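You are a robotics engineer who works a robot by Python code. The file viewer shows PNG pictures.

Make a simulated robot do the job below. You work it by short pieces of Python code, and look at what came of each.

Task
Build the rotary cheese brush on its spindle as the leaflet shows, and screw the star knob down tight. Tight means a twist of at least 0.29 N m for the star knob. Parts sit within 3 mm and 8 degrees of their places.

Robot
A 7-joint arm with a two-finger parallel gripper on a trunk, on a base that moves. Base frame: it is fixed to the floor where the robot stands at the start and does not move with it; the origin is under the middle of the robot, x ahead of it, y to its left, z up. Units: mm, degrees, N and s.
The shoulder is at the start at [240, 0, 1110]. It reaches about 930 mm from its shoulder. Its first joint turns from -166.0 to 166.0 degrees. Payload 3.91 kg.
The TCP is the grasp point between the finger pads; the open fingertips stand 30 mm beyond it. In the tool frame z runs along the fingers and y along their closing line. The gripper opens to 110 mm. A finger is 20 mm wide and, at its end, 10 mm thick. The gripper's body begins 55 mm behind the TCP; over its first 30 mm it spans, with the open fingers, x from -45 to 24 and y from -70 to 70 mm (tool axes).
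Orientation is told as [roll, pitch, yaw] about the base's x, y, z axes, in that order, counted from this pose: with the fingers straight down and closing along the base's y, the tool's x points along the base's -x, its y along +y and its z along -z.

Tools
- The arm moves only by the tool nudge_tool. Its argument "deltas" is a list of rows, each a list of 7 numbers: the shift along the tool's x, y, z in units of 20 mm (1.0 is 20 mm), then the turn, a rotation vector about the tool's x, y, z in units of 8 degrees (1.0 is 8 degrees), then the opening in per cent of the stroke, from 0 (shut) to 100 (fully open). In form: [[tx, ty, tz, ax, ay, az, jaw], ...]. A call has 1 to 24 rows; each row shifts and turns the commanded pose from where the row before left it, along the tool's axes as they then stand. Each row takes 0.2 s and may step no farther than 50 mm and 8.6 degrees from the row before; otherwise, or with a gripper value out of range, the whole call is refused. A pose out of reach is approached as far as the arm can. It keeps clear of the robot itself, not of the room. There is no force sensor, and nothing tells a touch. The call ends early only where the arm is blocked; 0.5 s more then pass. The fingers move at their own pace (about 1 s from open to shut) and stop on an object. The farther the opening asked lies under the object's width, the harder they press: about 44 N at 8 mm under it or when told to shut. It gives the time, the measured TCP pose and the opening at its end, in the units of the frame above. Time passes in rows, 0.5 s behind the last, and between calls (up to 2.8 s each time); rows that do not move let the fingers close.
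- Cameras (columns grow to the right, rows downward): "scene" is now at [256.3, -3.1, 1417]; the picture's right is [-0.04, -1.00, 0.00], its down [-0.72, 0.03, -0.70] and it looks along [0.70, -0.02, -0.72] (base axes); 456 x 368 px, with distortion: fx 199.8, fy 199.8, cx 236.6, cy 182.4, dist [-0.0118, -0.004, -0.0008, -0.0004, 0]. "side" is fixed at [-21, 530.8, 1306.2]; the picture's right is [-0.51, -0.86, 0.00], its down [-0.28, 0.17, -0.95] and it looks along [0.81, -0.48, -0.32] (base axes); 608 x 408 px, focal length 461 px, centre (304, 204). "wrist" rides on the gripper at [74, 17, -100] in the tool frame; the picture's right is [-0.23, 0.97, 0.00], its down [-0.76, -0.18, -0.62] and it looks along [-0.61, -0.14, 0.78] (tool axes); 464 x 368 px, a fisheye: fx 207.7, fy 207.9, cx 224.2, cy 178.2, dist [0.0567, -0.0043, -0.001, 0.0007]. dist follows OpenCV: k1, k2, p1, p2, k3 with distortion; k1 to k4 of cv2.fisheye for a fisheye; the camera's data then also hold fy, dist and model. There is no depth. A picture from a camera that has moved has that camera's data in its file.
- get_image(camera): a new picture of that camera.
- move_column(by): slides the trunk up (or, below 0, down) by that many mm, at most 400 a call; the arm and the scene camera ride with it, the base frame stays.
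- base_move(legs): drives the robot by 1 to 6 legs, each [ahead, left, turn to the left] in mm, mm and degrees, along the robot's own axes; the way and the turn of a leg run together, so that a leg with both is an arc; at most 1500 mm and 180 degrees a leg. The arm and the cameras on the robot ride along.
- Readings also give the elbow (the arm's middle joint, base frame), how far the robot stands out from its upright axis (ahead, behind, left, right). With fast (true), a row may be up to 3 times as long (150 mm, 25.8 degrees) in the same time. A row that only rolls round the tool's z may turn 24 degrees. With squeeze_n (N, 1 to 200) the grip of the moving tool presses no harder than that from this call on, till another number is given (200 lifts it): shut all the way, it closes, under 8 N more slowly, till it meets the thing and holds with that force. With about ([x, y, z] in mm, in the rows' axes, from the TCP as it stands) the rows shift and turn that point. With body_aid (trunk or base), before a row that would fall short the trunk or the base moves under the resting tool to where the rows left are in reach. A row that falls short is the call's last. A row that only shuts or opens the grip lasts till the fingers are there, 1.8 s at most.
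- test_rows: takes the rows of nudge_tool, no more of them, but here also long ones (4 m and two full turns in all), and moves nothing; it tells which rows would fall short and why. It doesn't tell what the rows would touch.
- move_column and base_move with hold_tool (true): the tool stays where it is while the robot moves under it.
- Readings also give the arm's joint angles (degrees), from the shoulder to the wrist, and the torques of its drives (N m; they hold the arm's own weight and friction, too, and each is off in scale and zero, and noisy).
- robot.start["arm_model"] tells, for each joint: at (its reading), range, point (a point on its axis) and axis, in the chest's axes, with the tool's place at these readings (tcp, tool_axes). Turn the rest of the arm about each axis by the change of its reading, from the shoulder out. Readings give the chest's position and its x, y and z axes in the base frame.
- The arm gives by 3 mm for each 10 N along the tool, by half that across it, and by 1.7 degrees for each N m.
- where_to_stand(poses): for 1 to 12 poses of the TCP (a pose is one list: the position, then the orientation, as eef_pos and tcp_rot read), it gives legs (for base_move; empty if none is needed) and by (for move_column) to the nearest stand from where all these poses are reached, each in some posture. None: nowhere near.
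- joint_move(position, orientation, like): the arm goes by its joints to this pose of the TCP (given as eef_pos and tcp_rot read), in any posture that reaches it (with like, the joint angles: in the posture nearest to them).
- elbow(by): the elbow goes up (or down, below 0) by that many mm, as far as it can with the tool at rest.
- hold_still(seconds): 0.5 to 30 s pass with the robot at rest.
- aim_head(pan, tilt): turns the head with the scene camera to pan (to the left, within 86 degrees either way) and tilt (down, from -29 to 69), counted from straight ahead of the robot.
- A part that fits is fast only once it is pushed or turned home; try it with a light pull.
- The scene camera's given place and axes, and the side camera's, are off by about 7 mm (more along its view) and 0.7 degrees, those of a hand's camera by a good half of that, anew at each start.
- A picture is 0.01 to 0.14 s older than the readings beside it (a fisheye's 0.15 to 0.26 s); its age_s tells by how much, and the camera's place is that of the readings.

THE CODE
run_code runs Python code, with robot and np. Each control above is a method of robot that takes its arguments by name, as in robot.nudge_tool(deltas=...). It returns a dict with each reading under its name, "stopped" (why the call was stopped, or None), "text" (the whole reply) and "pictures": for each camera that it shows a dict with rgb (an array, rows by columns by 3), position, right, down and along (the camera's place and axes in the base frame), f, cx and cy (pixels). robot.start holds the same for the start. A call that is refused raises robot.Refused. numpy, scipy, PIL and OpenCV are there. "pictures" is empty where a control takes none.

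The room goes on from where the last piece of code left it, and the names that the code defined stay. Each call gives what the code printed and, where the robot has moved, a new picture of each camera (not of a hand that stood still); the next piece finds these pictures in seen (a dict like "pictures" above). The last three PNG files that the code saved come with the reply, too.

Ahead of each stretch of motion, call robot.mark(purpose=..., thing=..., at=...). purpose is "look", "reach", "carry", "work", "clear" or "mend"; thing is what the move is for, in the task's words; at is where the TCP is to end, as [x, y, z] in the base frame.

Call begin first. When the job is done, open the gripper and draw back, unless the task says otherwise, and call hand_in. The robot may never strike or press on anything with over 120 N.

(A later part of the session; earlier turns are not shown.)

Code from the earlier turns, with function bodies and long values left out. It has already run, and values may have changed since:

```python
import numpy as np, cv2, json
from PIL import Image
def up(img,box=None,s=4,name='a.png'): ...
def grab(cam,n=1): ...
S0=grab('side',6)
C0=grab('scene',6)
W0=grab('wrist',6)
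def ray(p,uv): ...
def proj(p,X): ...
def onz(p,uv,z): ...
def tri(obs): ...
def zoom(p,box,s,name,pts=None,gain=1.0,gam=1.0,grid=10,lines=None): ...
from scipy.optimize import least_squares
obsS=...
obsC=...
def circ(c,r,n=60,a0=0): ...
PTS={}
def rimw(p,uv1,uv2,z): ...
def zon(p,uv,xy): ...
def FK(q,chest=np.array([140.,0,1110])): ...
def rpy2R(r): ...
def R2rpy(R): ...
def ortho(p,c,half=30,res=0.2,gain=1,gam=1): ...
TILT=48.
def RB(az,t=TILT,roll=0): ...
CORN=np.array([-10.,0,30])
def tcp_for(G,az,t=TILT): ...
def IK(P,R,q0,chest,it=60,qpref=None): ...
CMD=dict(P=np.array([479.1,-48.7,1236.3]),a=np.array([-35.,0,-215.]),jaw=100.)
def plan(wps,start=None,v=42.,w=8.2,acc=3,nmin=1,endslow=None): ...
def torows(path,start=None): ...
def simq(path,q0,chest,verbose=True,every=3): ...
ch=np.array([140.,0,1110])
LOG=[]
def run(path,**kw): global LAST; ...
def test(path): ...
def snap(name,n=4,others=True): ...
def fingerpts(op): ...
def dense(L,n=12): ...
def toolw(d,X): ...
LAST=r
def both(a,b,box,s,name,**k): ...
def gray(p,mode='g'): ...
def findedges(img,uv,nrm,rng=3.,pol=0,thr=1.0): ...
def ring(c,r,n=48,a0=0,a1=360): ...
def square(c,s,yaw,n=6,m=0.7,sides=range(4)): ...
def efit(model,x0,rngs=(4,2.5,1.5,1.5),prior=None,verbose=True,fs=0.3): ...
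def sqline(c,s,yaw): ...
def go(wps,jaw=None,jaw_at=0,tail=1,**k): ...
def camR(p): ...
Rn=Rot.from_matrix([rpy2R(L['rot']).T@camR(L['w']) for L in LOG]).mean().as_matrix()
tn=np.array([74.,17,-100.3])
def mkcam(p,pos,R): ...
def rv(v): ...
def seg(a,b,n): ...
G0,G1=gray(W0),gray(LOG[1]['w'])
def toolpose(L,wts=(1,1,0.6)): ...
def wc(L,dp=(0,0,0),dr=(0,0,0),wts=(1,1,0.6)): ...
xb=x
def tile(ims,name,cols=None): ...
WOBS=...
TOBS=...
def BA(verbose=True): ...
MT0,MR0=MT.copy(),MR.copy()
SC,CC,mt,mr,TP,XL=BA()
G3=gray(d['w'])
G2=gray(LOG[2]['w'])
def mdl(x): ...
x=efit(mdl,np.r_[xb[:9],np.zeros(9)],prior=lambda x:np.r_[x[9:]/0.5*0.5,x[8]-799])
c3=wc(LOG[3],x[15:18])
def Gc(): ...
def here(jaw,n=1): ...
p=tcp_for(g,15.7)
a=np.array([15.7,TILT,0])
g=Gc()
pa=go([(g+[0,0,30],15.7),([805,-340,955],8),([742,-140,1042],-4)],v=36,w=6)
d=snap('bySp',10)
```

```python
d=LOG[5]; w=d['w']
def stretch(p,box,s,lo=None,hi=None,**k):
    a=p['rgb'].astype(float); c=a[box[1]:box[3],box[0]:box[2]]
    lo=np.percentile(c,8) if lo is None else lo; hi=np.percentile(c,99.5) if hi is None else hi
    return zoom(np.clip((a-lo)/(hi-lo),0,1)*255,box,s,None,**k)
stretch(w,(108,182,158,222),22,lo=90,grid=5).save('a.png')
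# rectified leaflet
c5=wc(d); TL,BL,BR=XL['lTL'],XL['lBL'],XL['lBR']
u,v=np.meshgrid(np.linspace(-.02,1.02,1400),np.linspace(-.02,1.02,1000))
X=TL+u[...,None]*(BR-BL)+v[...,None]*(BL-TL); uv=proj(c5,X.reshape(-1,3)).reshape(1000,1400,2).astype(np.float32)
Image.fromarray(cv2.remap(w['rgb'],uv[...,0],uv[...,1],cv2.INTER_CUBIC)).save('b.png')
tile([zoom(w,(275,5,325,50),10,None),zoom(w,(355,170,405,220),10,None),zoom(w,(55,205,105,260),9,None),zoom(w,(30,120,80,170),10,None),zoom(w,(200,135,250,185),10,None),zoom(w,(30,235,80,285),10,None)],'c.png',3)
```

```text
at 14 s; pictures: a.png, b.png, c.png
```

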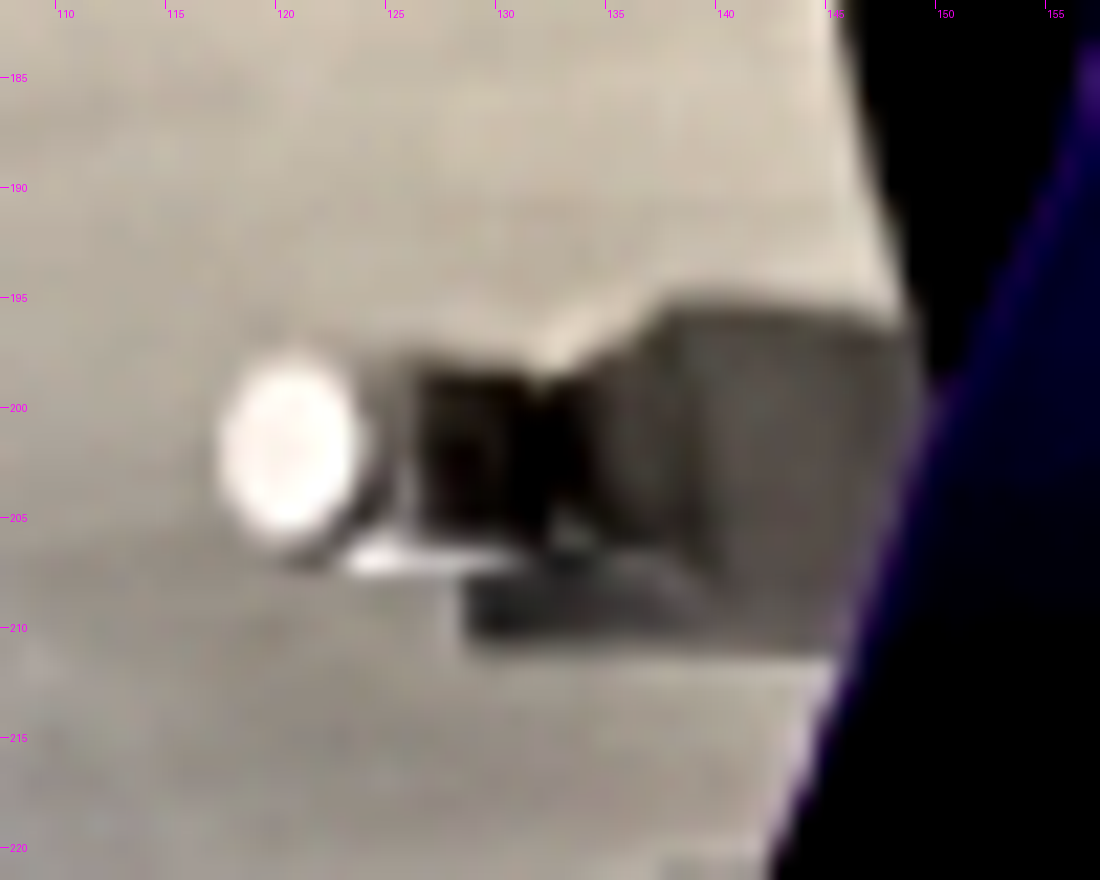

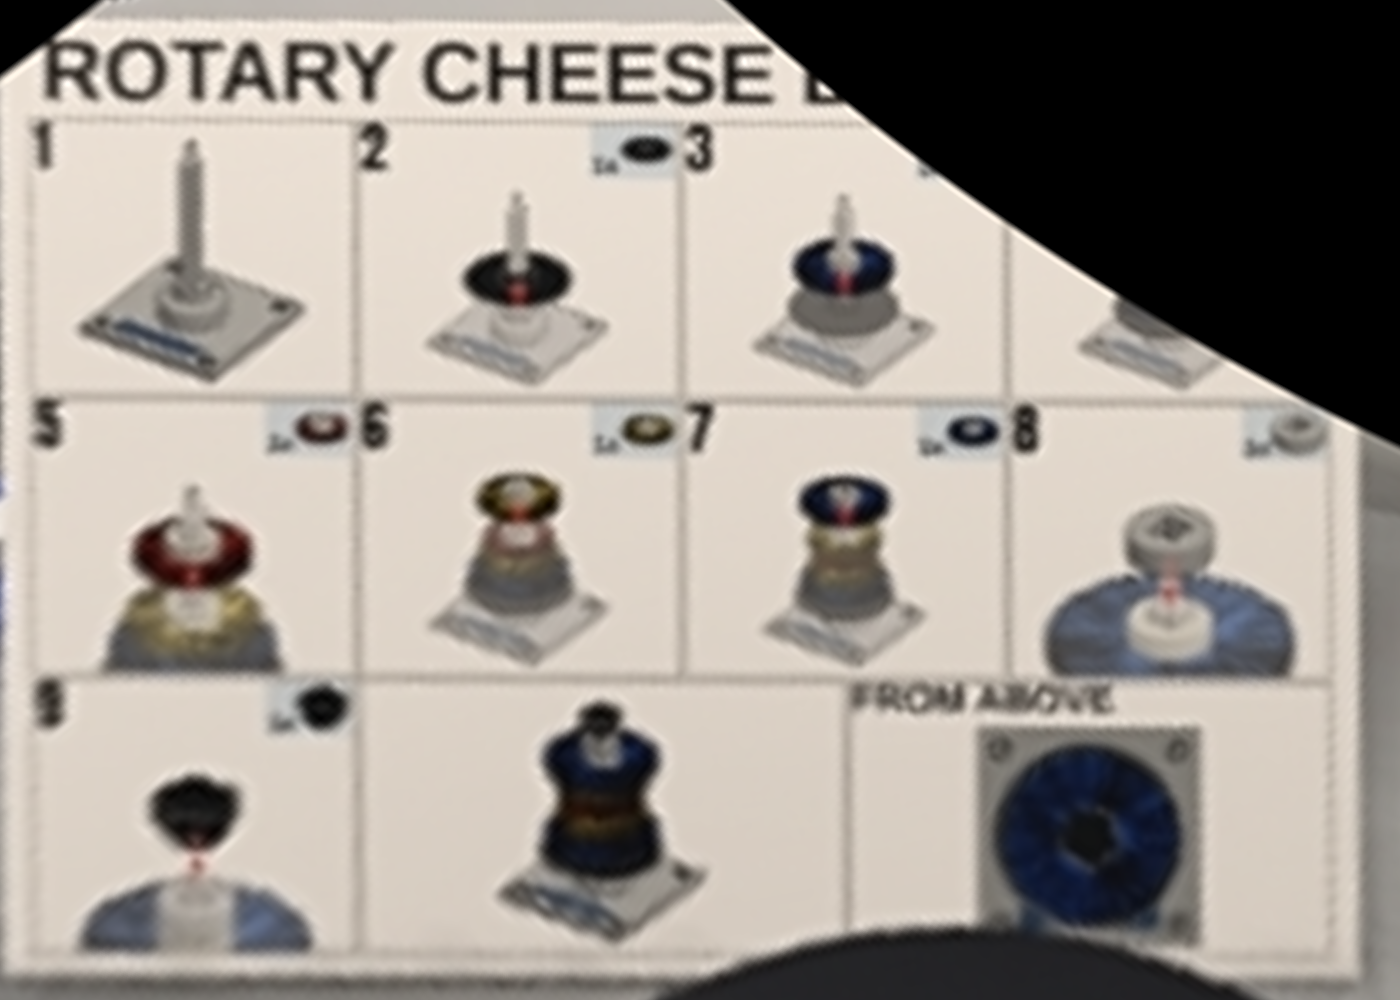

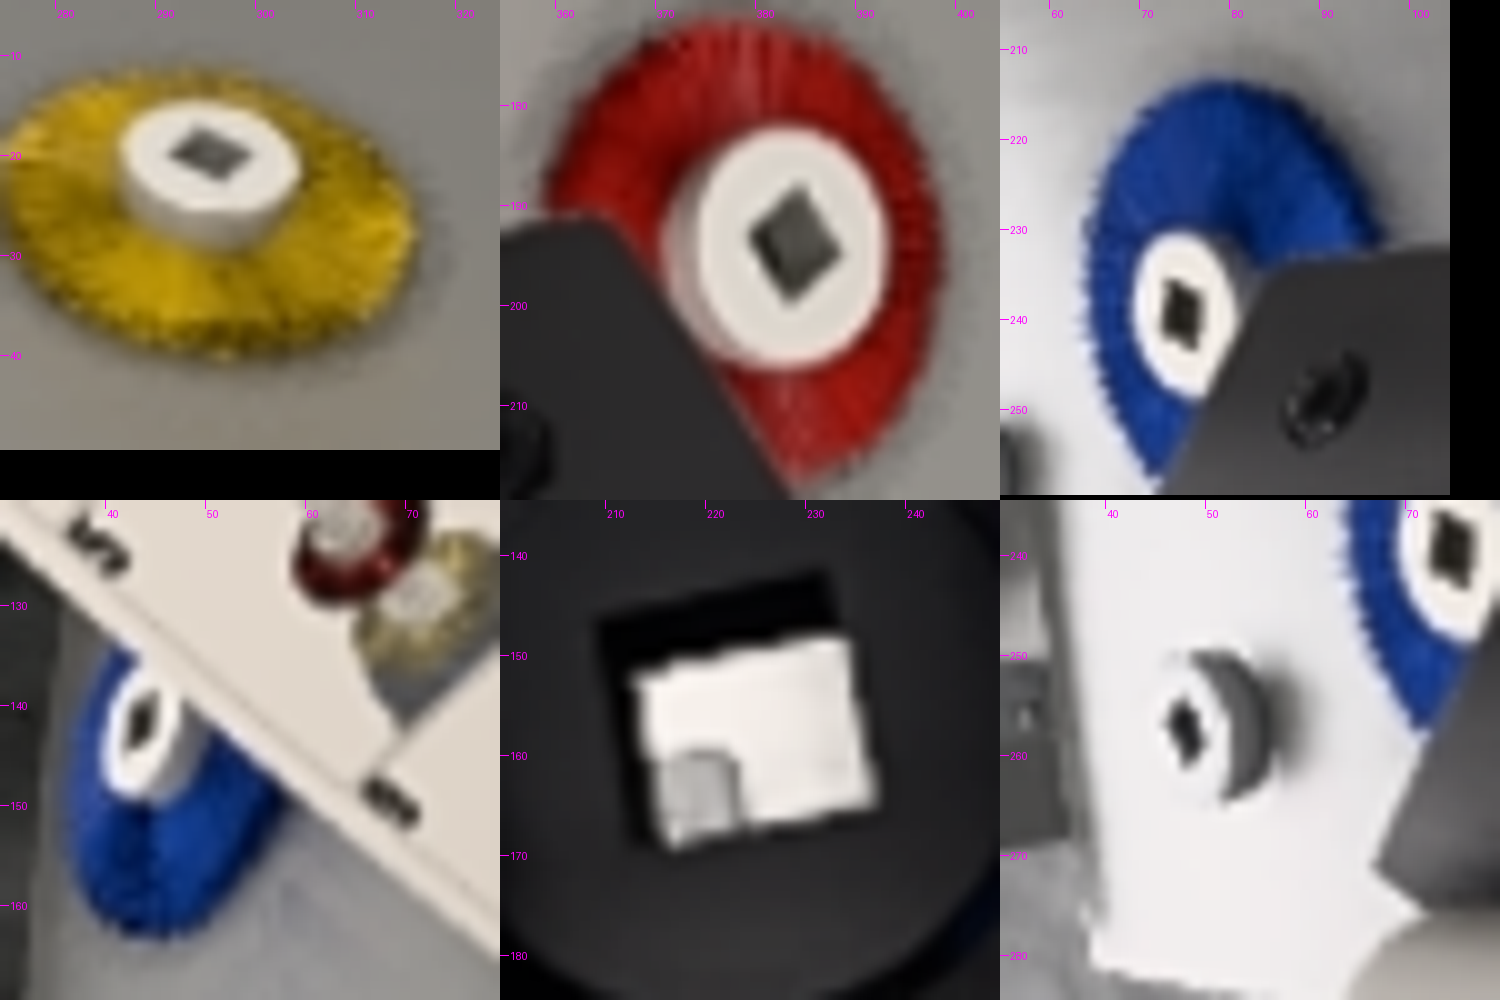

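```python
WOBS[5]=dict(tip=(120.6,201.6),yR=(295.5,19.9),red=(384,193.9),bN=(74.6,239.4),bF=(43.6,141.7),wa=(47.8,257.7),lBL=(91.5,173.8),lBR=(236.8,73.8))
WOBS[3]=dict(bk=tuple(proj(wc(LOG[3],x[15:18]),x[:3])[0]))
obsS['tip']=(349.0,192.8); obsC['tip']=(240,163.0); WOBS[0]['tip']=(257.6,200.0)
SC,CC,MT,MR,TP,XL=BA()
# hand frame H: origin at finger corner, x forward (az), y left, z up
def handcam(w):
    B=RB(0); return mkcam(w,B@(MT-CORN),B@MR)
def tilted(XT,c,tl):
    R=rv([tl[0],tl[1],0]); return (XT[0]-c)@R.T+c, XT[1]@R.T
def fitBkHand(w,x0):
    G=gray(w); c=handcam(w)
    def mdl(x):
        top=x[:3]; rim=top-[0,0,14.8]; tl=x[4:6]
        return [(c,G,*tilted(ring(rim,69.55,60,-95,110),top,tl),1,1),(c,G,*tilted(ring(top,21.5,24,130,230),top,tl),-1,.5),(c,G,*tilted(square(top,17.13,x[3],n=8,sides=(0,1)),top,tl),1,1),(c,G,*tilted(square(top,x[6],x[3],n=8,sides=(2,3),m=.45),top,tl),-1,1)]
    return efit(mdl,x0)
for i in (4,5): hb=fitBkHand(LOG[i]['w'],[0,0,9,0,0,0,17])
c5=wc(LOG[5],TP[5][0]-LOG[5]['tp'][0]); c5=mkcam(w,TP[5][0]+TP[5][1]@MT,TP[5][1]@MR)
t=XL['tip']
stretch(w,(108,182,158,222),22,lo=90,grid=5,lines=[proj(c5,circ(t,4)),proj(c5,circ(t-[0,0,2],5)),proj(c5,circ(t-[0,0,20],5)),proj(c5,sqline(t-[0,0,22],16,-4)),proj(c5,sqline(t-[0,0,45],16,-4))]).save('a.png')
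```

```text
side [-1.01  1.19 -1.67 -0.34 -0.37  0.15] scene [-0.19  0.96  4.16 -0.2  -0.05  0.29] mount [-0.98  1.12  0.86 -0.14 -0.11 -0.13] rms 0.62
bF [1015.2  403.6  821.2] [2.4 2.1 2.1]
bN [713.9 276.5 822.1] [1.3 1.5 1.7]
bk [ 839.3 -440.9  816.2] [0.5 0.6 1.3]
knob [ 617.5 -227.4  827.5] [1.6 1.8 2.2]
lBL [865.5 211.8 801.1] [1.7 1.5 1.9]
lBR [ 995.9 -188.   802. ] [1.1 1.  1.3]
lTL [1012.4  257.4 1062.8] [3.6 1.8 1.7]
red [ 667.3 -396.   823.7] [1.  1.5 1.8]
sFL [803.   31.9 811.1] [2.1 1.2 2.1]
sFR [795.6 -96.8 810.6] [0.8 1.  1.2]
sNL [675.7  38.7 809.7] [1.6 1.3 2. ]
sNR [667.5 -89.  810.6] [0.8 1.  1.2]
tip [ 735.6  -28.6 1016.7] [0.8 1.  1.1]
wa [675.2 421.1 814.1] [1.5 1.9 1.9]
yL [1194.   354.   821.6] [5.2 2.1 3. ]
yR [1110.  -368.4  822.4] [4.5 2.8 3.3]
fit [ 0.11  0.31 10.43  0.15 -0.06  0.45 17.59] med res [(60, 0.07), (24, 0.21), (16, 0.08), (16, 0.11)]
fit [ 0.11  0.33 10.14  0.45 -0.02  0.35 17.47] med res [(59, 0.07), (24, 0.27), (16, 0.09), (16, 0.11)]
at 14 s; pictures: a.png
```

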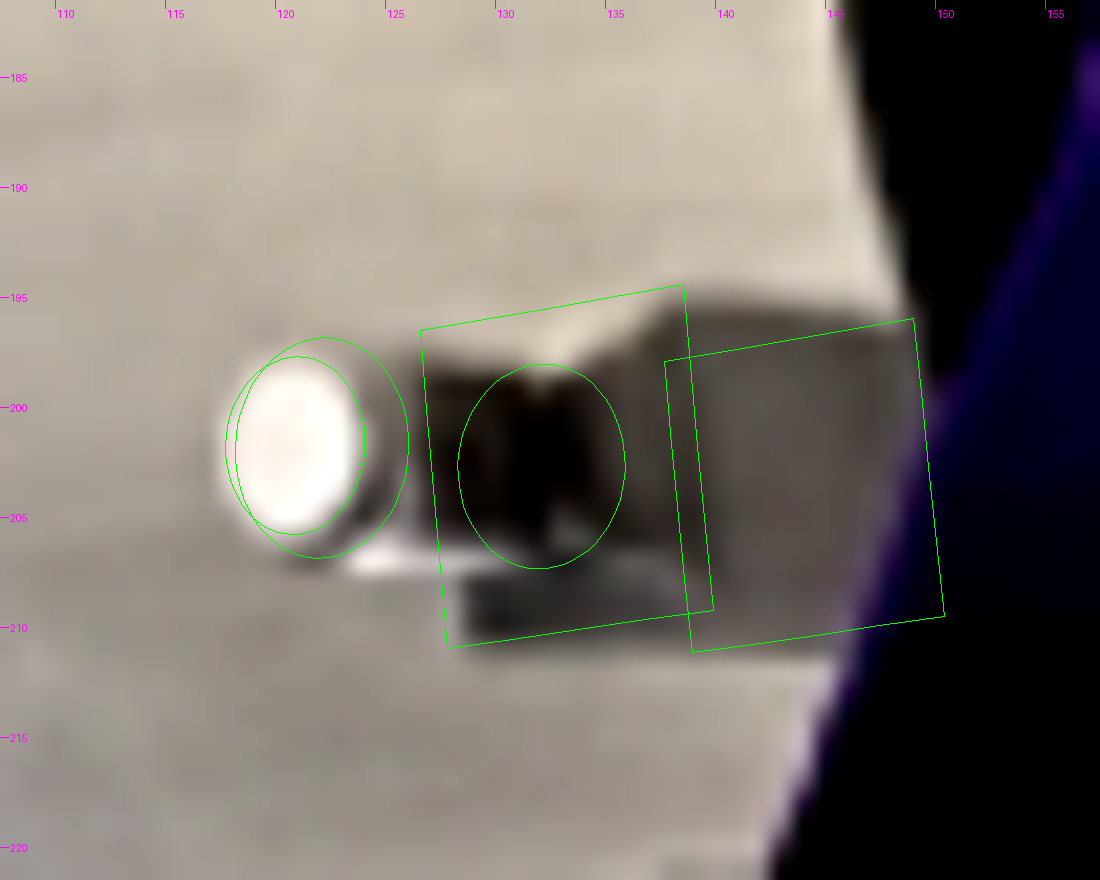

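```python
SPYAW=-3.6
pa=go([([735.6,-45,1039],-3.9),([735.4,-29.2,1027],-3.9)],v=25,acc=2,endslow=3)
print(len(pa),test(pa),[np.round(p+RB(*a)@CORN,1) for p,a,j in pa])
r=run(pa); d=snap('overSp',10)
c=wc(d)
zoom(d['w'],(195,130,255,185),18,'a.png',grid=5,lines=[proj(c,circ(XL['tip'],4))])
```

```text
8 every row is in reach [array([ 741. , -129.5, 1042. ]), array([ 739.1, -108.6, 1041.8]), array([ 737.5,  -87.7, 1041.4]), array([ 736.3,  -66.7, 1040.5]), array([ 735.6,  -45.8, 1039.1]), array([ 735.4,  -34.1, 1032. ]), array([ 735.4,  -29.2, 1027. ]), array([ 735.4,  -29.2, 1027. ])]
t 15.6 pos [719.2, -29.1, 1053.3] err [-0.6 -1.  -1.2] [-0.29 -0.28  0.1 ] open 42.8 stopped None
   q [72.3, 97.5, -78.6, 135.8, -122.2, 75.9, 73.1] tq [-0.2, 11.26, 6.26, -2.3, -0.83, -0.14, 0.01] elbow [379.8, -330.5, 1167.8] chest [139.9, -0.4, 1113.3]
snap 6 overSp cam in tool [  75.16   17.15 -100.12] [-0.6086 -0.1427  0.7805] std 4.1
at 16 s; pictures: scene, wrist, side, a.png
```

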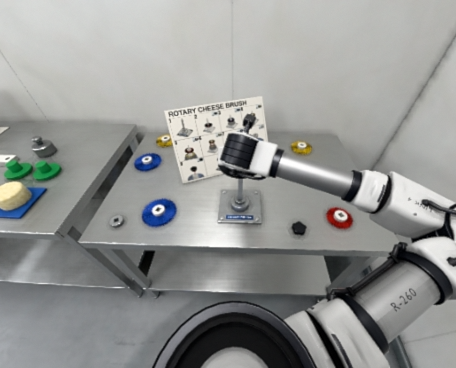

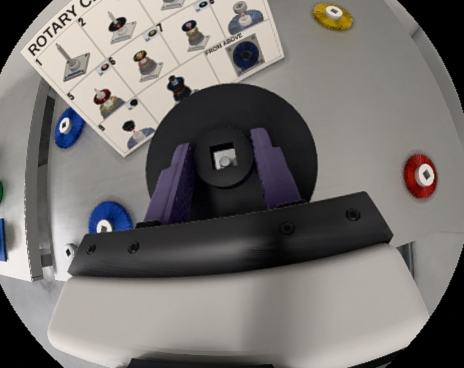

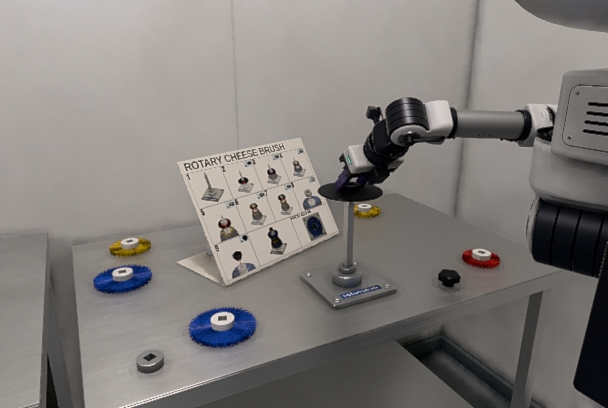

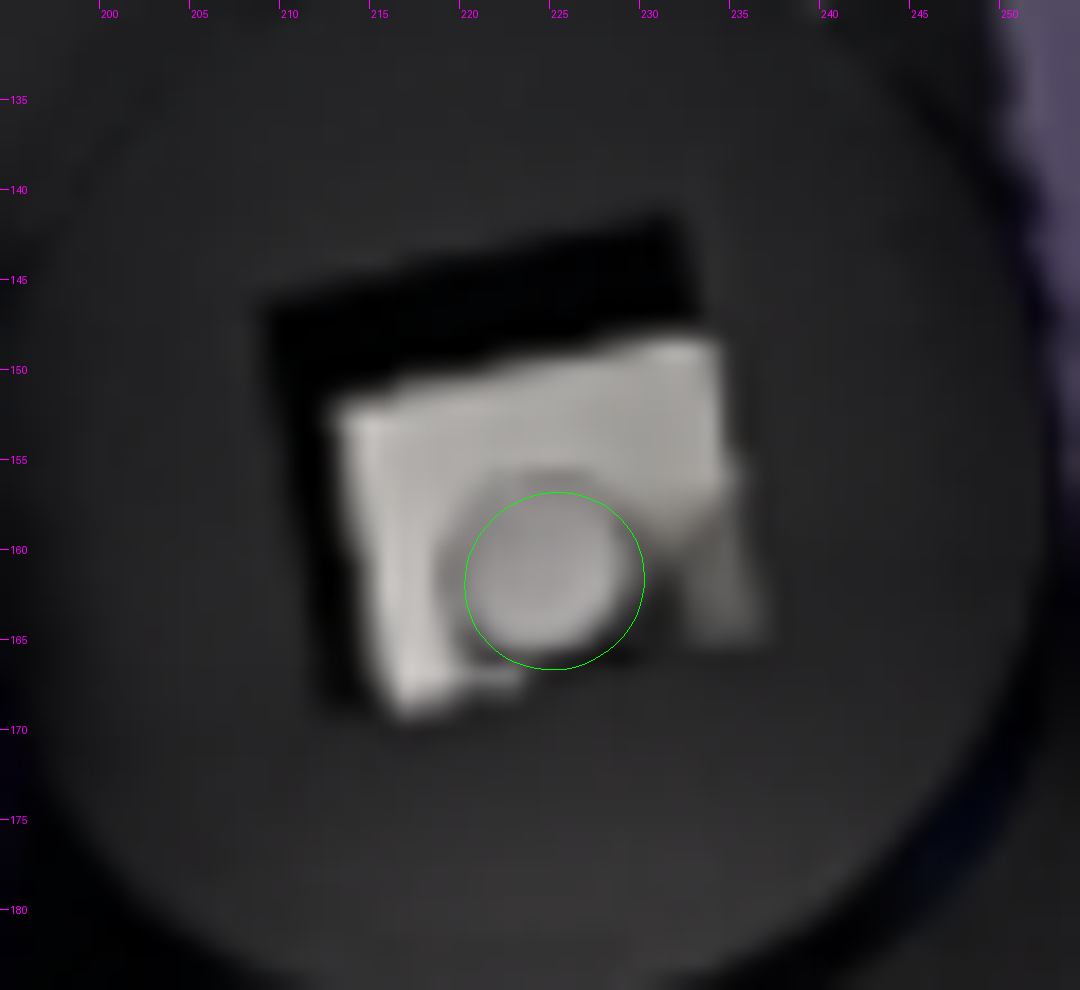

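```python
d=LOG[6]; P,R=d['tp']; Gz=(P+R@CORN); print('corner',Gz)
hc=handcam(d['w']); th=onz(hc,(224.6,161.2),1016.7-Gz[2])[0]; print('tip in hand',th,'hole',hb[:3])
dxy=rv([0,0,CMD['a'][0]])@np.r_[(th-hb[:3])[:2],0]
g=Gc()+dxy; g[2]=1004.5
pa=go([(g,-3.9)],v=9,acc=2)
r=run(pa); d=snap('onStud',10)
hb=fitBkHand(d['w'],hb)
P,R=toolpose(d); d['tp']=(P,R); Gz=(P+R@CORN); print('corner',Gz)
hc=handcam(d['w'])
zoom(d['w'],(195,130,255,185),18,'a.png',grid=5,lines=[proj(hc,circ([hb[0],hb[1],1016.7-Gz[2]],4)),proj(hc,sqline(hb[:3],17.3,hb[3]))],gam=.7)
```

```text
corner [ 735.24948298  -30.02045447 1026.39941882]
tip in hand [ 0.82254215  1.98013739 -9.69941882] hole [ 0.11414409  0.32607825 10.13659455]
t 16.7 pos [720.6, -26.4, 1032.4] err [-0.1  0.1  0.4] [-0.21 -0.19  0.28] open 42.8 stopped None
   q [71.7, 95.9, -81.9, 136.4, -126.1, 75.4, 74.5] tq [-0.08, 11.32, 6.35, -1.45, -0.84, -0.21, 0.06] elbow [387.3, -326.1, 1155.3] chest [139.8, -0.4, 1113.3]
snap 7 onStud cam in tool [  73.84   17.27 -100.21] [-0.6069 -0.141   0.782 ] std 3.8
fit [ 0.05  0.43 10.13  1.03 -0.16  0.23 16.48] med res [(60, 0.06), (24, 0.12), (16, 0.16), (11, 0.42)]
corner [ 736.19557717  -27.62569988 1004.77041375]
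at 17 s; pictures: scene, wrist, side, a.png
```

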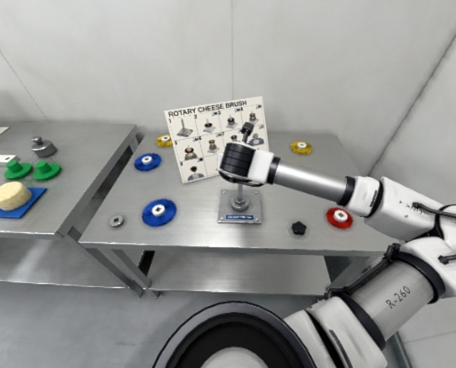

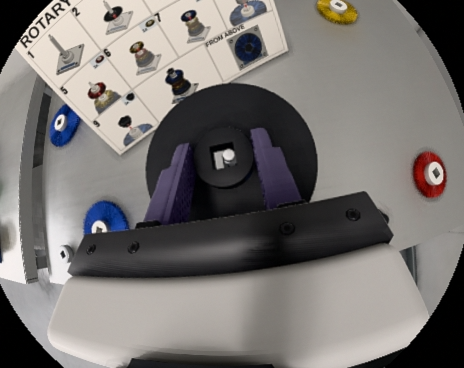

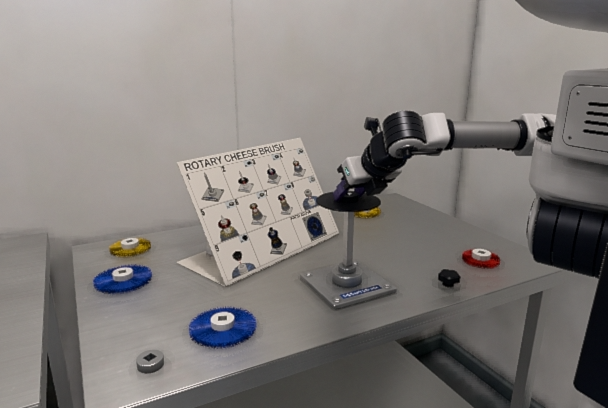

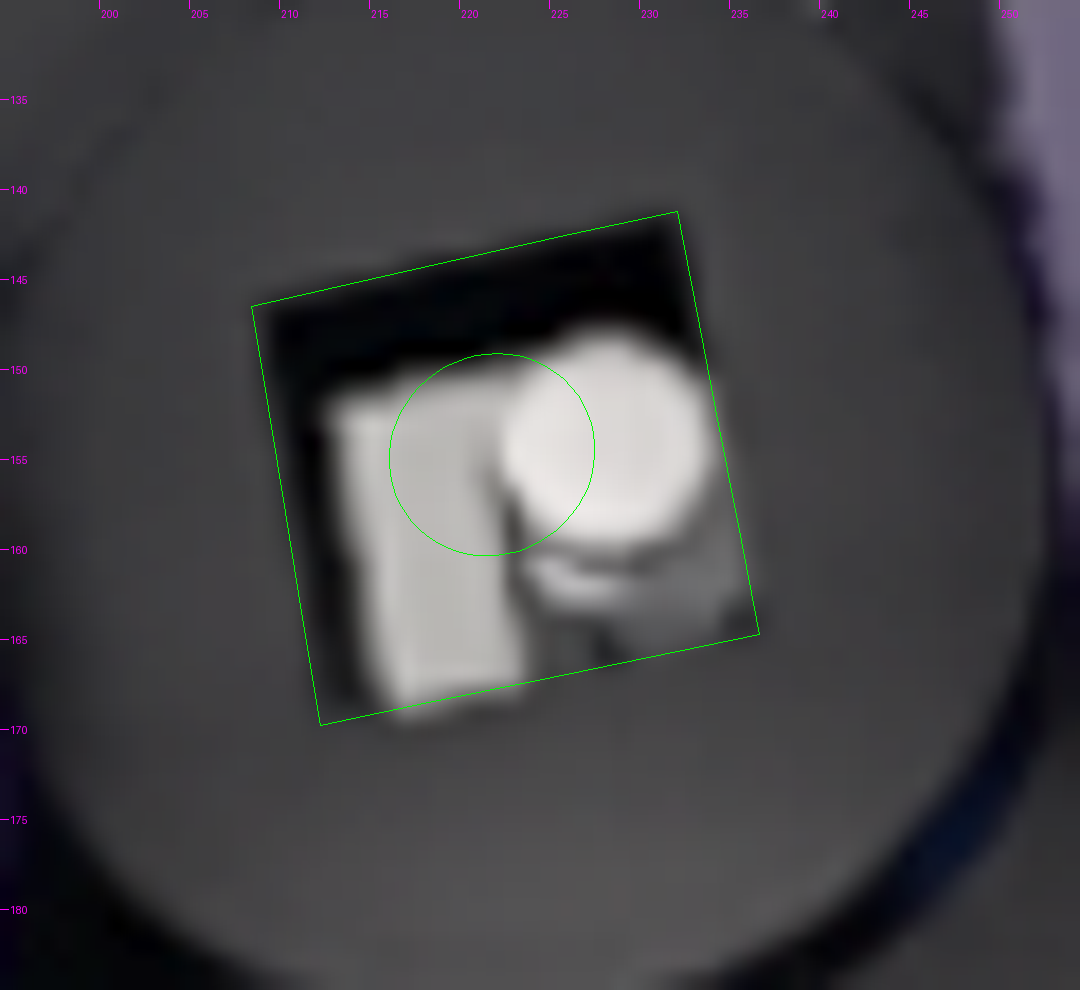

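```python
r=robot.hold_still(seconds=0.6); LAST=r; print(r['eef_pos'],r['tcp_rot'],r['joint angles'],r['chest position'])
d=snap('onStud2',10)
kw=dict(grid=5,gam=.7,lines=[proj(hc,circ([hb[0],hb[1],11.9],4))])
tile([zoom(LOG[i]['w'],(200,135,245,180),10,None,**kw) for i in (6,7,8)],'a.png')
for i in (6,7,8): print(LOG[i]['w']['position'],LOG[i]['w']['age_s'],LOG[i]['eef'],LOG[i]['q'])
ims=[]
for i in (5,6,7,8):
    c=wc(LOG[i])
    for k in ('red','yR','bF','lBL'):
        u=proj(c,XL[k])[0]; b=(int(u[0])-15,int(u[1])-15,int(u[0])+15,int(u[1])+15); ims.append(zoom(LOG[i]['w'],b,9,None,pts=[u],grid=5))
tile(ims,'b.png',4)
```

```text
[720.5, -26.4, 1032.7] [0.3, 48.2, 176.5] [71.7, 95.9, -81.8, 136.3, -126.0, 75.4, 74.5] [139.7, -0.4, 1113.3]
snap 8 onStud2 cam in tool [  73.93   17.41 -100.11] [-0.6074 -0.1417  0.7815] std 4.7
[ 693.4  -44.  1176.1] 0.233 [ 719.2  -29.1 1053.3] [72.3, 97.5, -78.6, 135.8, -122.2, 75.9, 73.1]
[ 694.1  -41.6 1154.3] 0.235 [ 720.6  -26.4 1032.4] [71.7, 95.9, -81.9, 136.4, -126.1, 75.4, 74.5]
[ 694.1  -41.7 1154.6] 0.236 [ 720.5  -26.4 1032.7] [71.7, 95.9, -81.8, 136.3, -126.0, 75.4, 74.5]
at 17 s; pictures: scene, wrist, side, a.png, b.png
```

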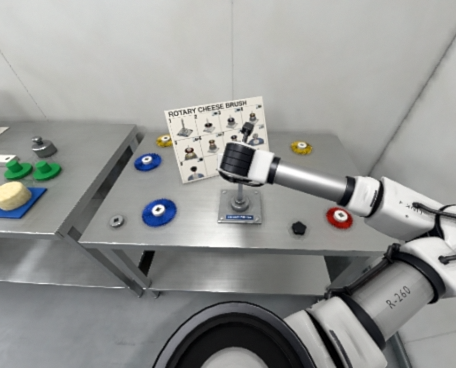

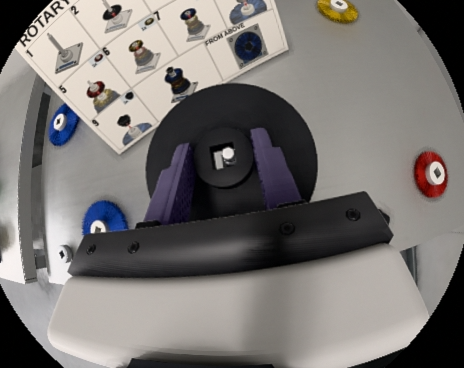

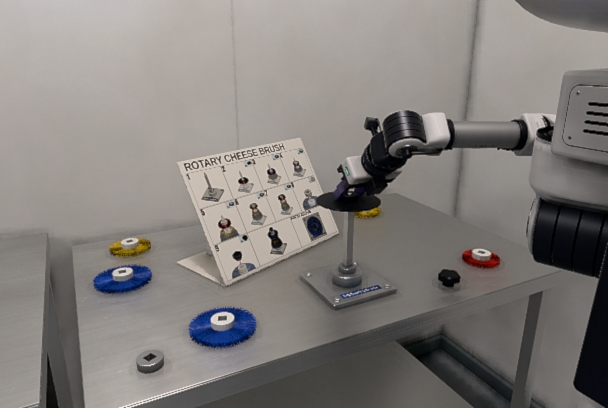

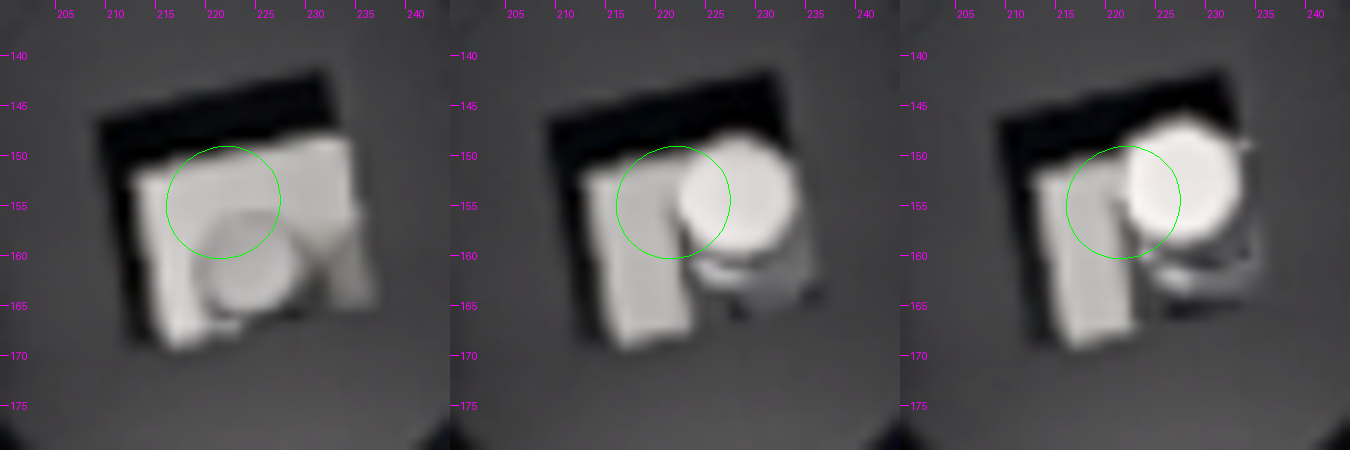

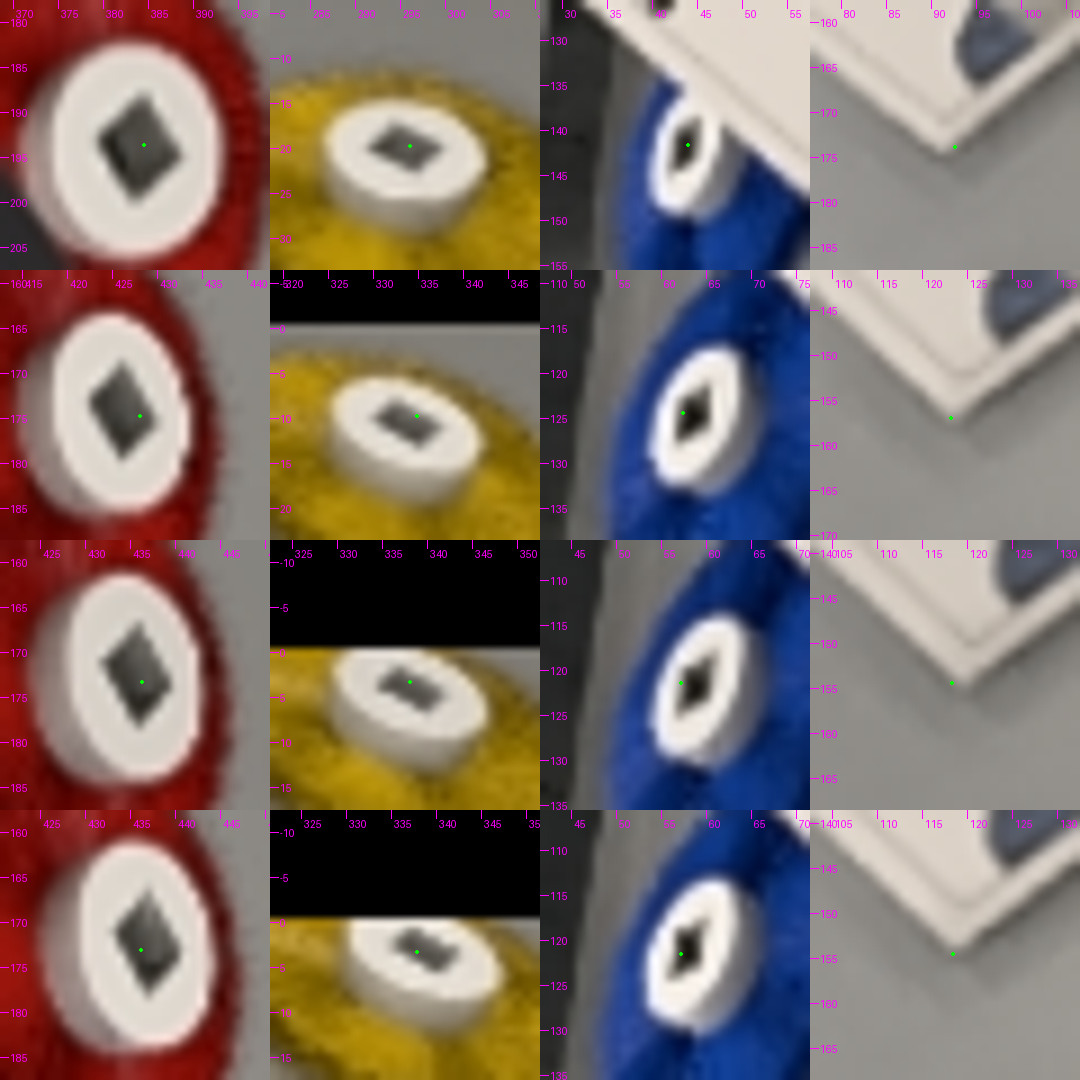

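```python
def fitHub(cam,x0,R=22.,S=17.2,fixz=True,verbose=False,rngs=(3,2,1.5)):
    G=gray(cam,'min'); z=x0[2]
    def mdl(x): return [(cam,G,*square([x[0],x[1],z],x[3],x[2],n=5),1,1)]
    x=efit(mdl,[x0[0],x0[1],x0[3],S],verbose=verbose,rngs=rngs); return x
YAW=dict(bN=-19,red=30,yL=5,bF=-3,wa=20,yR=45)
c8=wc(LOG[8]); WOBS[8]=dict(tip=(227.7,152.6))
for k in ('red','yR','bF','bN'):
    f=fitHub(c8,[*XL[k],YAW[k]]); u=proj(c8,[f[0],f[1],XL[k][2]])[0]; print(k,f.round(1),u.round(1))
    if k!='bN': WOBS[8][k]=tuple(u)
ims=[]
for k in ('lBR','lBL','wa','bN'):
    u=proj(c8,XL[k])[0]; b=(int(u[0])-15,int(u[1])-15,int(u[0])+15,int(u[1])+15); ims.append(zoom(LOG[8]['w'],b,11,None,pts=[u],grid=5))
tile(ims,'b.png')
zoom(LOG[8]['w'],(205,135,245,175),26,'a.png',grid=5,gam=.7)
tile([zoom(LOG[8]['s'],(310,140,400,220),11,None,gain=1.5)],'c.png')
```

```text
red [ 668.2 -398.9   20.9   16.5] [437.  172.3]
yR [1110.7 -371.3   31.5   16.2] [338.7   3.1]
bF [1015.5  400.8    1.3   16.2] [ 57.8 121.1]
bN [715.6 274.2 -27.7  15.7] [ 97.2 230.6]
at 17 s; pictures: b.png, a.png, c.png
```

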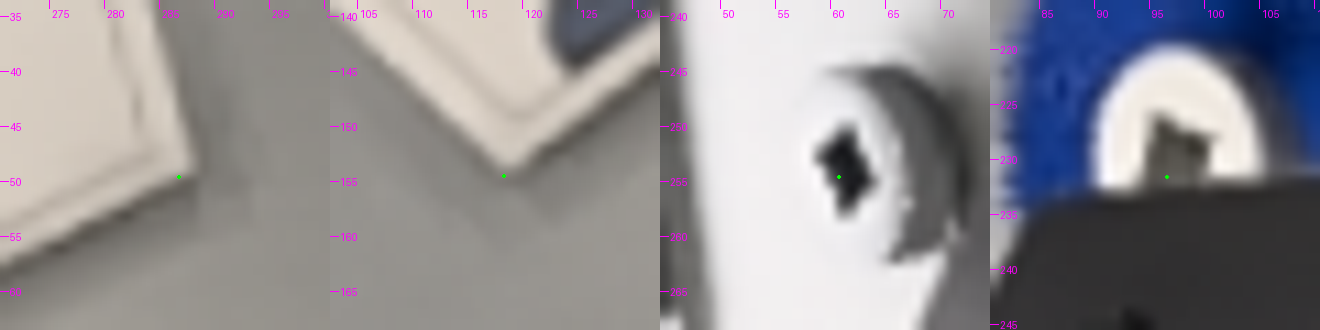

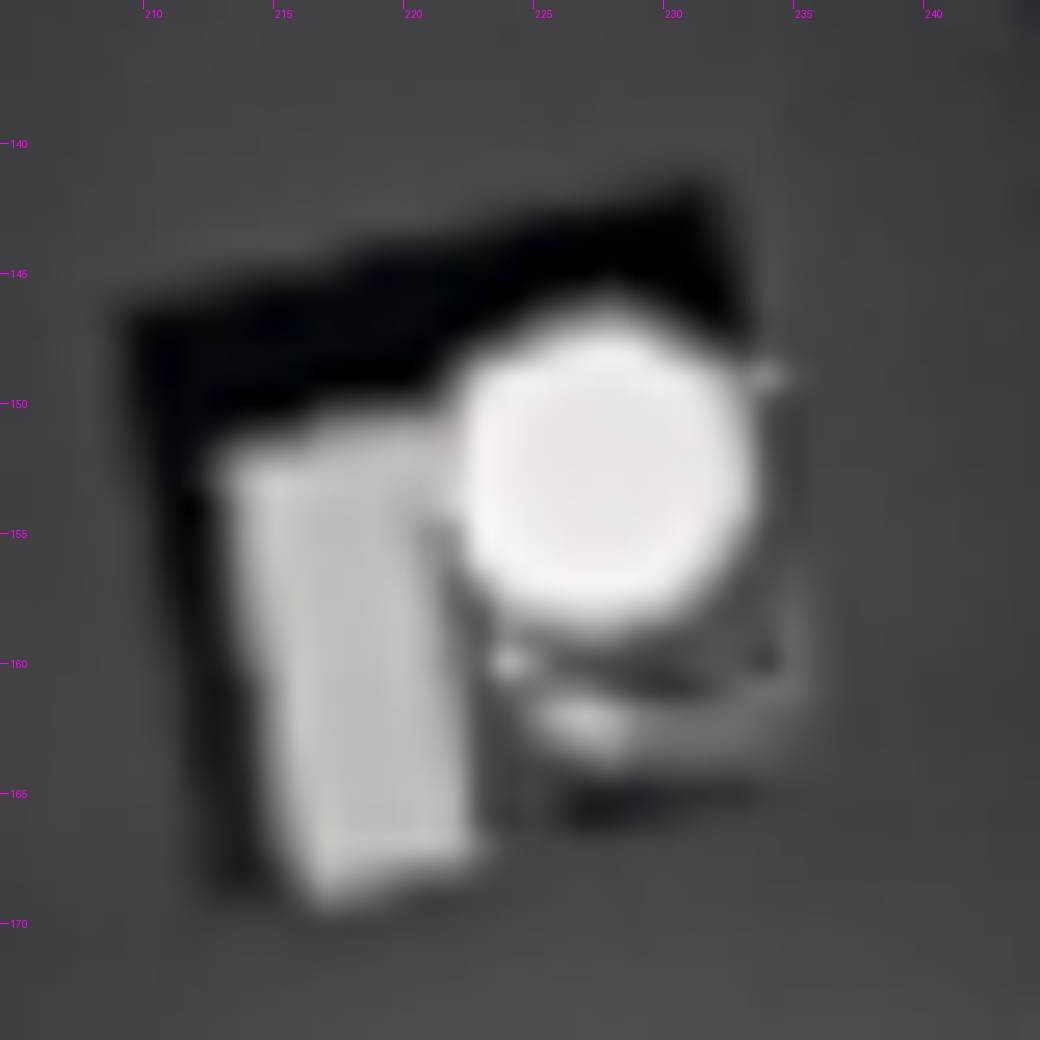

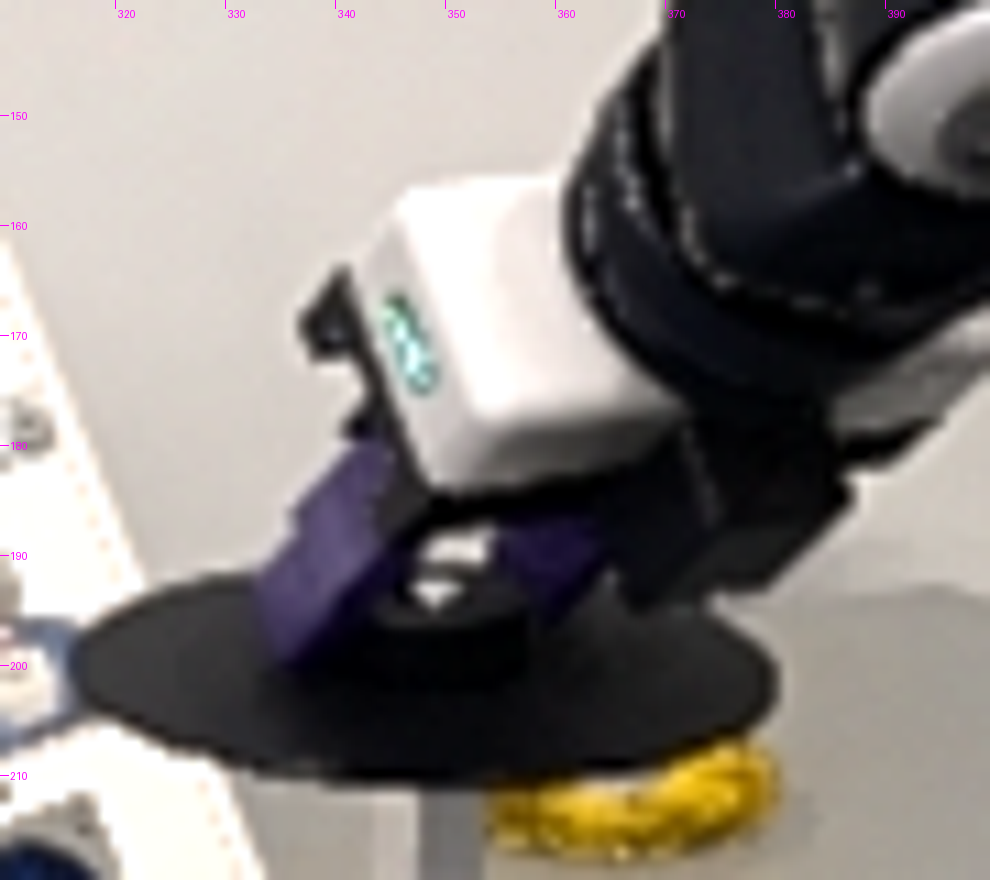

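```python
WOBS[8].update(lBR=(288.3,49.3),lBL=(118.6,154),wa=(61.4,254))
STALE={2,3,5,6,7}
import inspect
def BA(verbose=True):
    names=sorted(set(obsS)|set(obsC)); idx=sorted(WOBS)
    def unpack(x):
        S=mkcam(S0,S0['position']+x[0:3],rv(x[3:6])@camR(S0)); C=mkcam(C0,C0['position']+x[6:9],rv(x[9:12])@camR(C0))
        mt,mr=tn+x[12:15],rv(x[15:18])@Rn; TP={}
        for n,i in enumerate(idx):
            P,R=LOG[i].setdefault('tp',toolpose(LOG[i])); o=x[18+6*n:24+6*n]; TP[i]=(P+o[:3],rv(o[3:])@R)
        X=dict(zip(names,x[18+6*len(idx):].reshape(-1,3)))
        return S,C,mt,mr,TP,X
    def res(x):
        S,C,mt,mr,TP,X=unpack(x); o=[x[0:3]/5,x[3:6]/.45,x[6:9]/5,x[9:12]/.45,x[12:15]/2.3,x[15:18]/.25]
        for n,i in enumerate(idx):
            q=x[18+6*n:24+6*n]; o+= [q[:3]/(3.5 if i in STALE else .5),q[3:]/(.3 if i in STALE else .07)]
        for k,uv in obsS.items(): o.append((proj(S,X[k])[0]-uv)/.45)
        for k,uv in obsC.items(): o.append((proj(C,X[k])[0]-uv)/.35)
        for i in idx:
            P,R=TP[i]; c=mkcam(W0,P+R@mt,R@mr)
            for k,uv in WOBS[i].items(): o.append((proj(c,X[k])[0]-uv)/.4)
        for cam,i,p,uv,s in TOBS:
            P,R=LOG[i]['tp']; o.append((proj(S if cam=='s' else C,P+R@np.array(p,float))[0]-uv)/s)
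        F=np.array([(10,39,30),(-10,39,30),(10,-39,30),(-10,-39,30),(-10,55,5),(-10,-55,5)],float)
        o.append((proj(mkcam(W0,mt,mr),F)-proj(mkcam(W0,MT0,MR0),F)).ravel()/.4)
        return np.concatenate(o)
    x0=np.r_[np.zeros(18+6*len(idx)),np.concatenate([PTS[k] for k in names])]
    s=least_squares(res,x0,loss='soft_l1'); x=s.x
    cov=np.linalg.inv(s.jac.T@s.jac); sd=np.sqrt(np.diag(cov))
    S,C,mt,mr,TP,X=unpack(x)
    if verbose:
        print('side',x[:6].round(2),'scene',x[6:12].round(2),'mount',x[12:18].round(2),'rms',np.sqrt((s.fun**2).mean()).round(2))
        for n,i in enumerate(idx): print('view',i,x[18+6*n:24+6*n].round(2))
        for n,k in enumerate(names): print(k,X[k].round(1),sd[18+6*len(idx)+3*n:][:3].round(1))
    return S,C,mt,mr,TP,X
TOBS.append(('s',8,(-10,-28,30),(335.6,199.8),.6))
SC,CC,MT,MR,TP,XL=BA()
def fitBkHand(w,x0):
    G=gray(w); c=handcam(w)
    def mdl(x):
        top=x[:3]; rim=top-[0,0,14.5]; tl=x[4:6]
        return [(c,G,*tilted(ring(rim,69.9,60,-95,110),top,tl),1,1),(c,G,*tilted(ring(top,21.65,24,130,230),top,tl),-1,.5),(c,G,*tilted(square(top,17.25,x[3],n=8,sides=(0,1)),top,tl),1,1)]+([(c,G,*tilted(square(top,17.5,x[3],n=8,sides=(2,3),m=.45),top,tl),-1,1)] if x0[6] else [])
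    return efit(mdl,x0[:6])
hb5=fitBkHand(LOG[5]['w'],[0,0,9,0,0,0,1]); hb=fitBkHand(LOG[8]['w'],[0,0,9,0,0,0,0])
P,R=TP[8]; Gz=P+R@CORN; hc=handcam(W0); print(Gz, onz(hc,(227.7,152.6),XL['tip'][2]-Gz[2]))
```

```text
side [ 1.17 -1.66 -3.22 -0.36 -0.41  0.13] scene [ 0.46  0.71  2.5  -0.27 -0.12  0.23] mount [-0.95  1.34  1.09 -0.05 -0.17 -0.09] rms 0.49
view 0 [ 0.17 -0.07  0.26  0.   -0.03 -0.02]
view 1 [-0.12 -0.12 -0.06 -0.01  0.    0.  ]
view 2 [-0.4   1.8   1.42  0.11  0.2   0.11]
view 3 [-0.07 -0.12 -0.04 -0.    0.   -0.  ]
view 5 [ 0.62 -4.66 -1.38 -0.02 -0.07  0.07]
view 8 [-0.2   0.16 -0.14 -0.02 -0.01  0.01]
bF [1014.3  400.5  822. ] [2.  1.7 1.8]
bN [714.  274.  822.6] [1.2 1.2 1.6]
bk [ 838.9 -440.8  817.1] [0.9 0.9 1.6]
knob [ 617.6 -228.3  828.3] [1.5 1.6 2.1]
lBL [865.1 209.6 802.1] [1.4 1.2 1.7]
lBR [ 993.7 -189.2  804.2] [1.1 0.8 1.3]
lTL [1010.9  254.9 1063. ] [3.5 1.5 1.6]
red [ 668.4 -397.9  823.4] [0.9 1.4 1.5]
sFL [802.7  30.2 812.1] [2. 1. 2.]
sFR [794.7 -97.7 812.4] [0.8 0.9 1.1]
sNL [675.7  37.1 810.6] [1.5 1.  1.9]
sNR [666.9 -89.8 812.4] [0.8 0.8 1.1]
tip [ 736.7  -31.2 1015.5] [0.7 0.5 1.4]
wa [675.4 418.2 814.7] [1.2 1.6 1.6]
yL [1192.8  350.9  822.5] [5.1 1.8 2.8]
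yR [1108.2 -368.8  823.5] [3.9 2.7 3. ]
fit [0.42 0.47 8.94 0.57 0.04 0.5 ] med res [(59, 0.07), (24, 0.27), (16, 0.12), (16, 0.12)]
fit [ 0.41  0.51  8.95  0.67 -0.02  0.46] med res [(60, 0.08), (24, 0.15), (16, 0.09)]
[ 735.95185627  -27.51598695 1004.86206929] [[ 1.08654016 -3.70145635 10.67865178]]
at 17 s; pictures: none, as the robot has not moved
```

```python
def shiftH(dx,dy,dz=0,daz=0): 
    return Gc()+rv([0,0,CMD['a'][0]])@np.array([dx,dy,dz]), CMD['a'][0]+daz
def fitTip(w,x0,z,r0=4.0,arc=(0,360)):
    G=gray(w); c=handcam(w)
    return efit(lambda x:[(c,G,*ring([x[0],x[1],z],x[2],36,*arc),-1,1)],[x0[0],x0[1],r0],rngs=(3,2,1.5))
pa=go([shiftH(.6,-4.2,-1,-.3)],v=4,acc=1,tail=3)
r=run(pa); d=snap('onStud3',10); P,R=d['tp']=toolpose(d); Gz=P+R@CORN; print('corner',Gz)
zt=1016-Gz[2]; tp=fitTip(d['w'],hb,zt); hb=fitBkHand(d['w'],np.r_[hb,0]); hc=handcam(W0)
zoom(d['w'],(202,135,242,175),26,'a.png',grid=5,gam=.7,lines=[proj(hc,circ([tp[0],tp[1],zt],tp[2])),proj(hc,sqline(hb[:3],17.25,hb[3])),proj(hc,sqline([tp[0],tp[1],zt-22],16,.6))])
```

```text
t 18.4 pos [720.4, -31.5, 1033.0] err [-0.6 -0.8  2. ] [-0.14 -0.09  0.15] open 42.8 stopped None
   q [72.2, 95.8, -81.9, 136.3, -126.0, 75.4, 74.4] tq [-0.41, 11.54, 6.26, -1.71, -0.82, -0.15, 0.04] elbow [383.0, -328.0, 1154.8] chest [139.7, -0.4, 1113.3]
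snap 9 onStud3 cam in tool [ 73.28  15.4  -99.6 ] [-0.6065 -0.1403  0.7826] std 4.1
corner [ 736.18138454  -31.91046833 1004.66813549]
fit [0.7  1.41 4.1 ] med res [(36, 0.07)]
fit [ 0.43  0.53  8.94  0.44 -0.05  0.48] med res [(60, 0.08), (24, 0.17), (16, 0.11)]
at 18 s; pictures: scene, wrist, side, a.png
```

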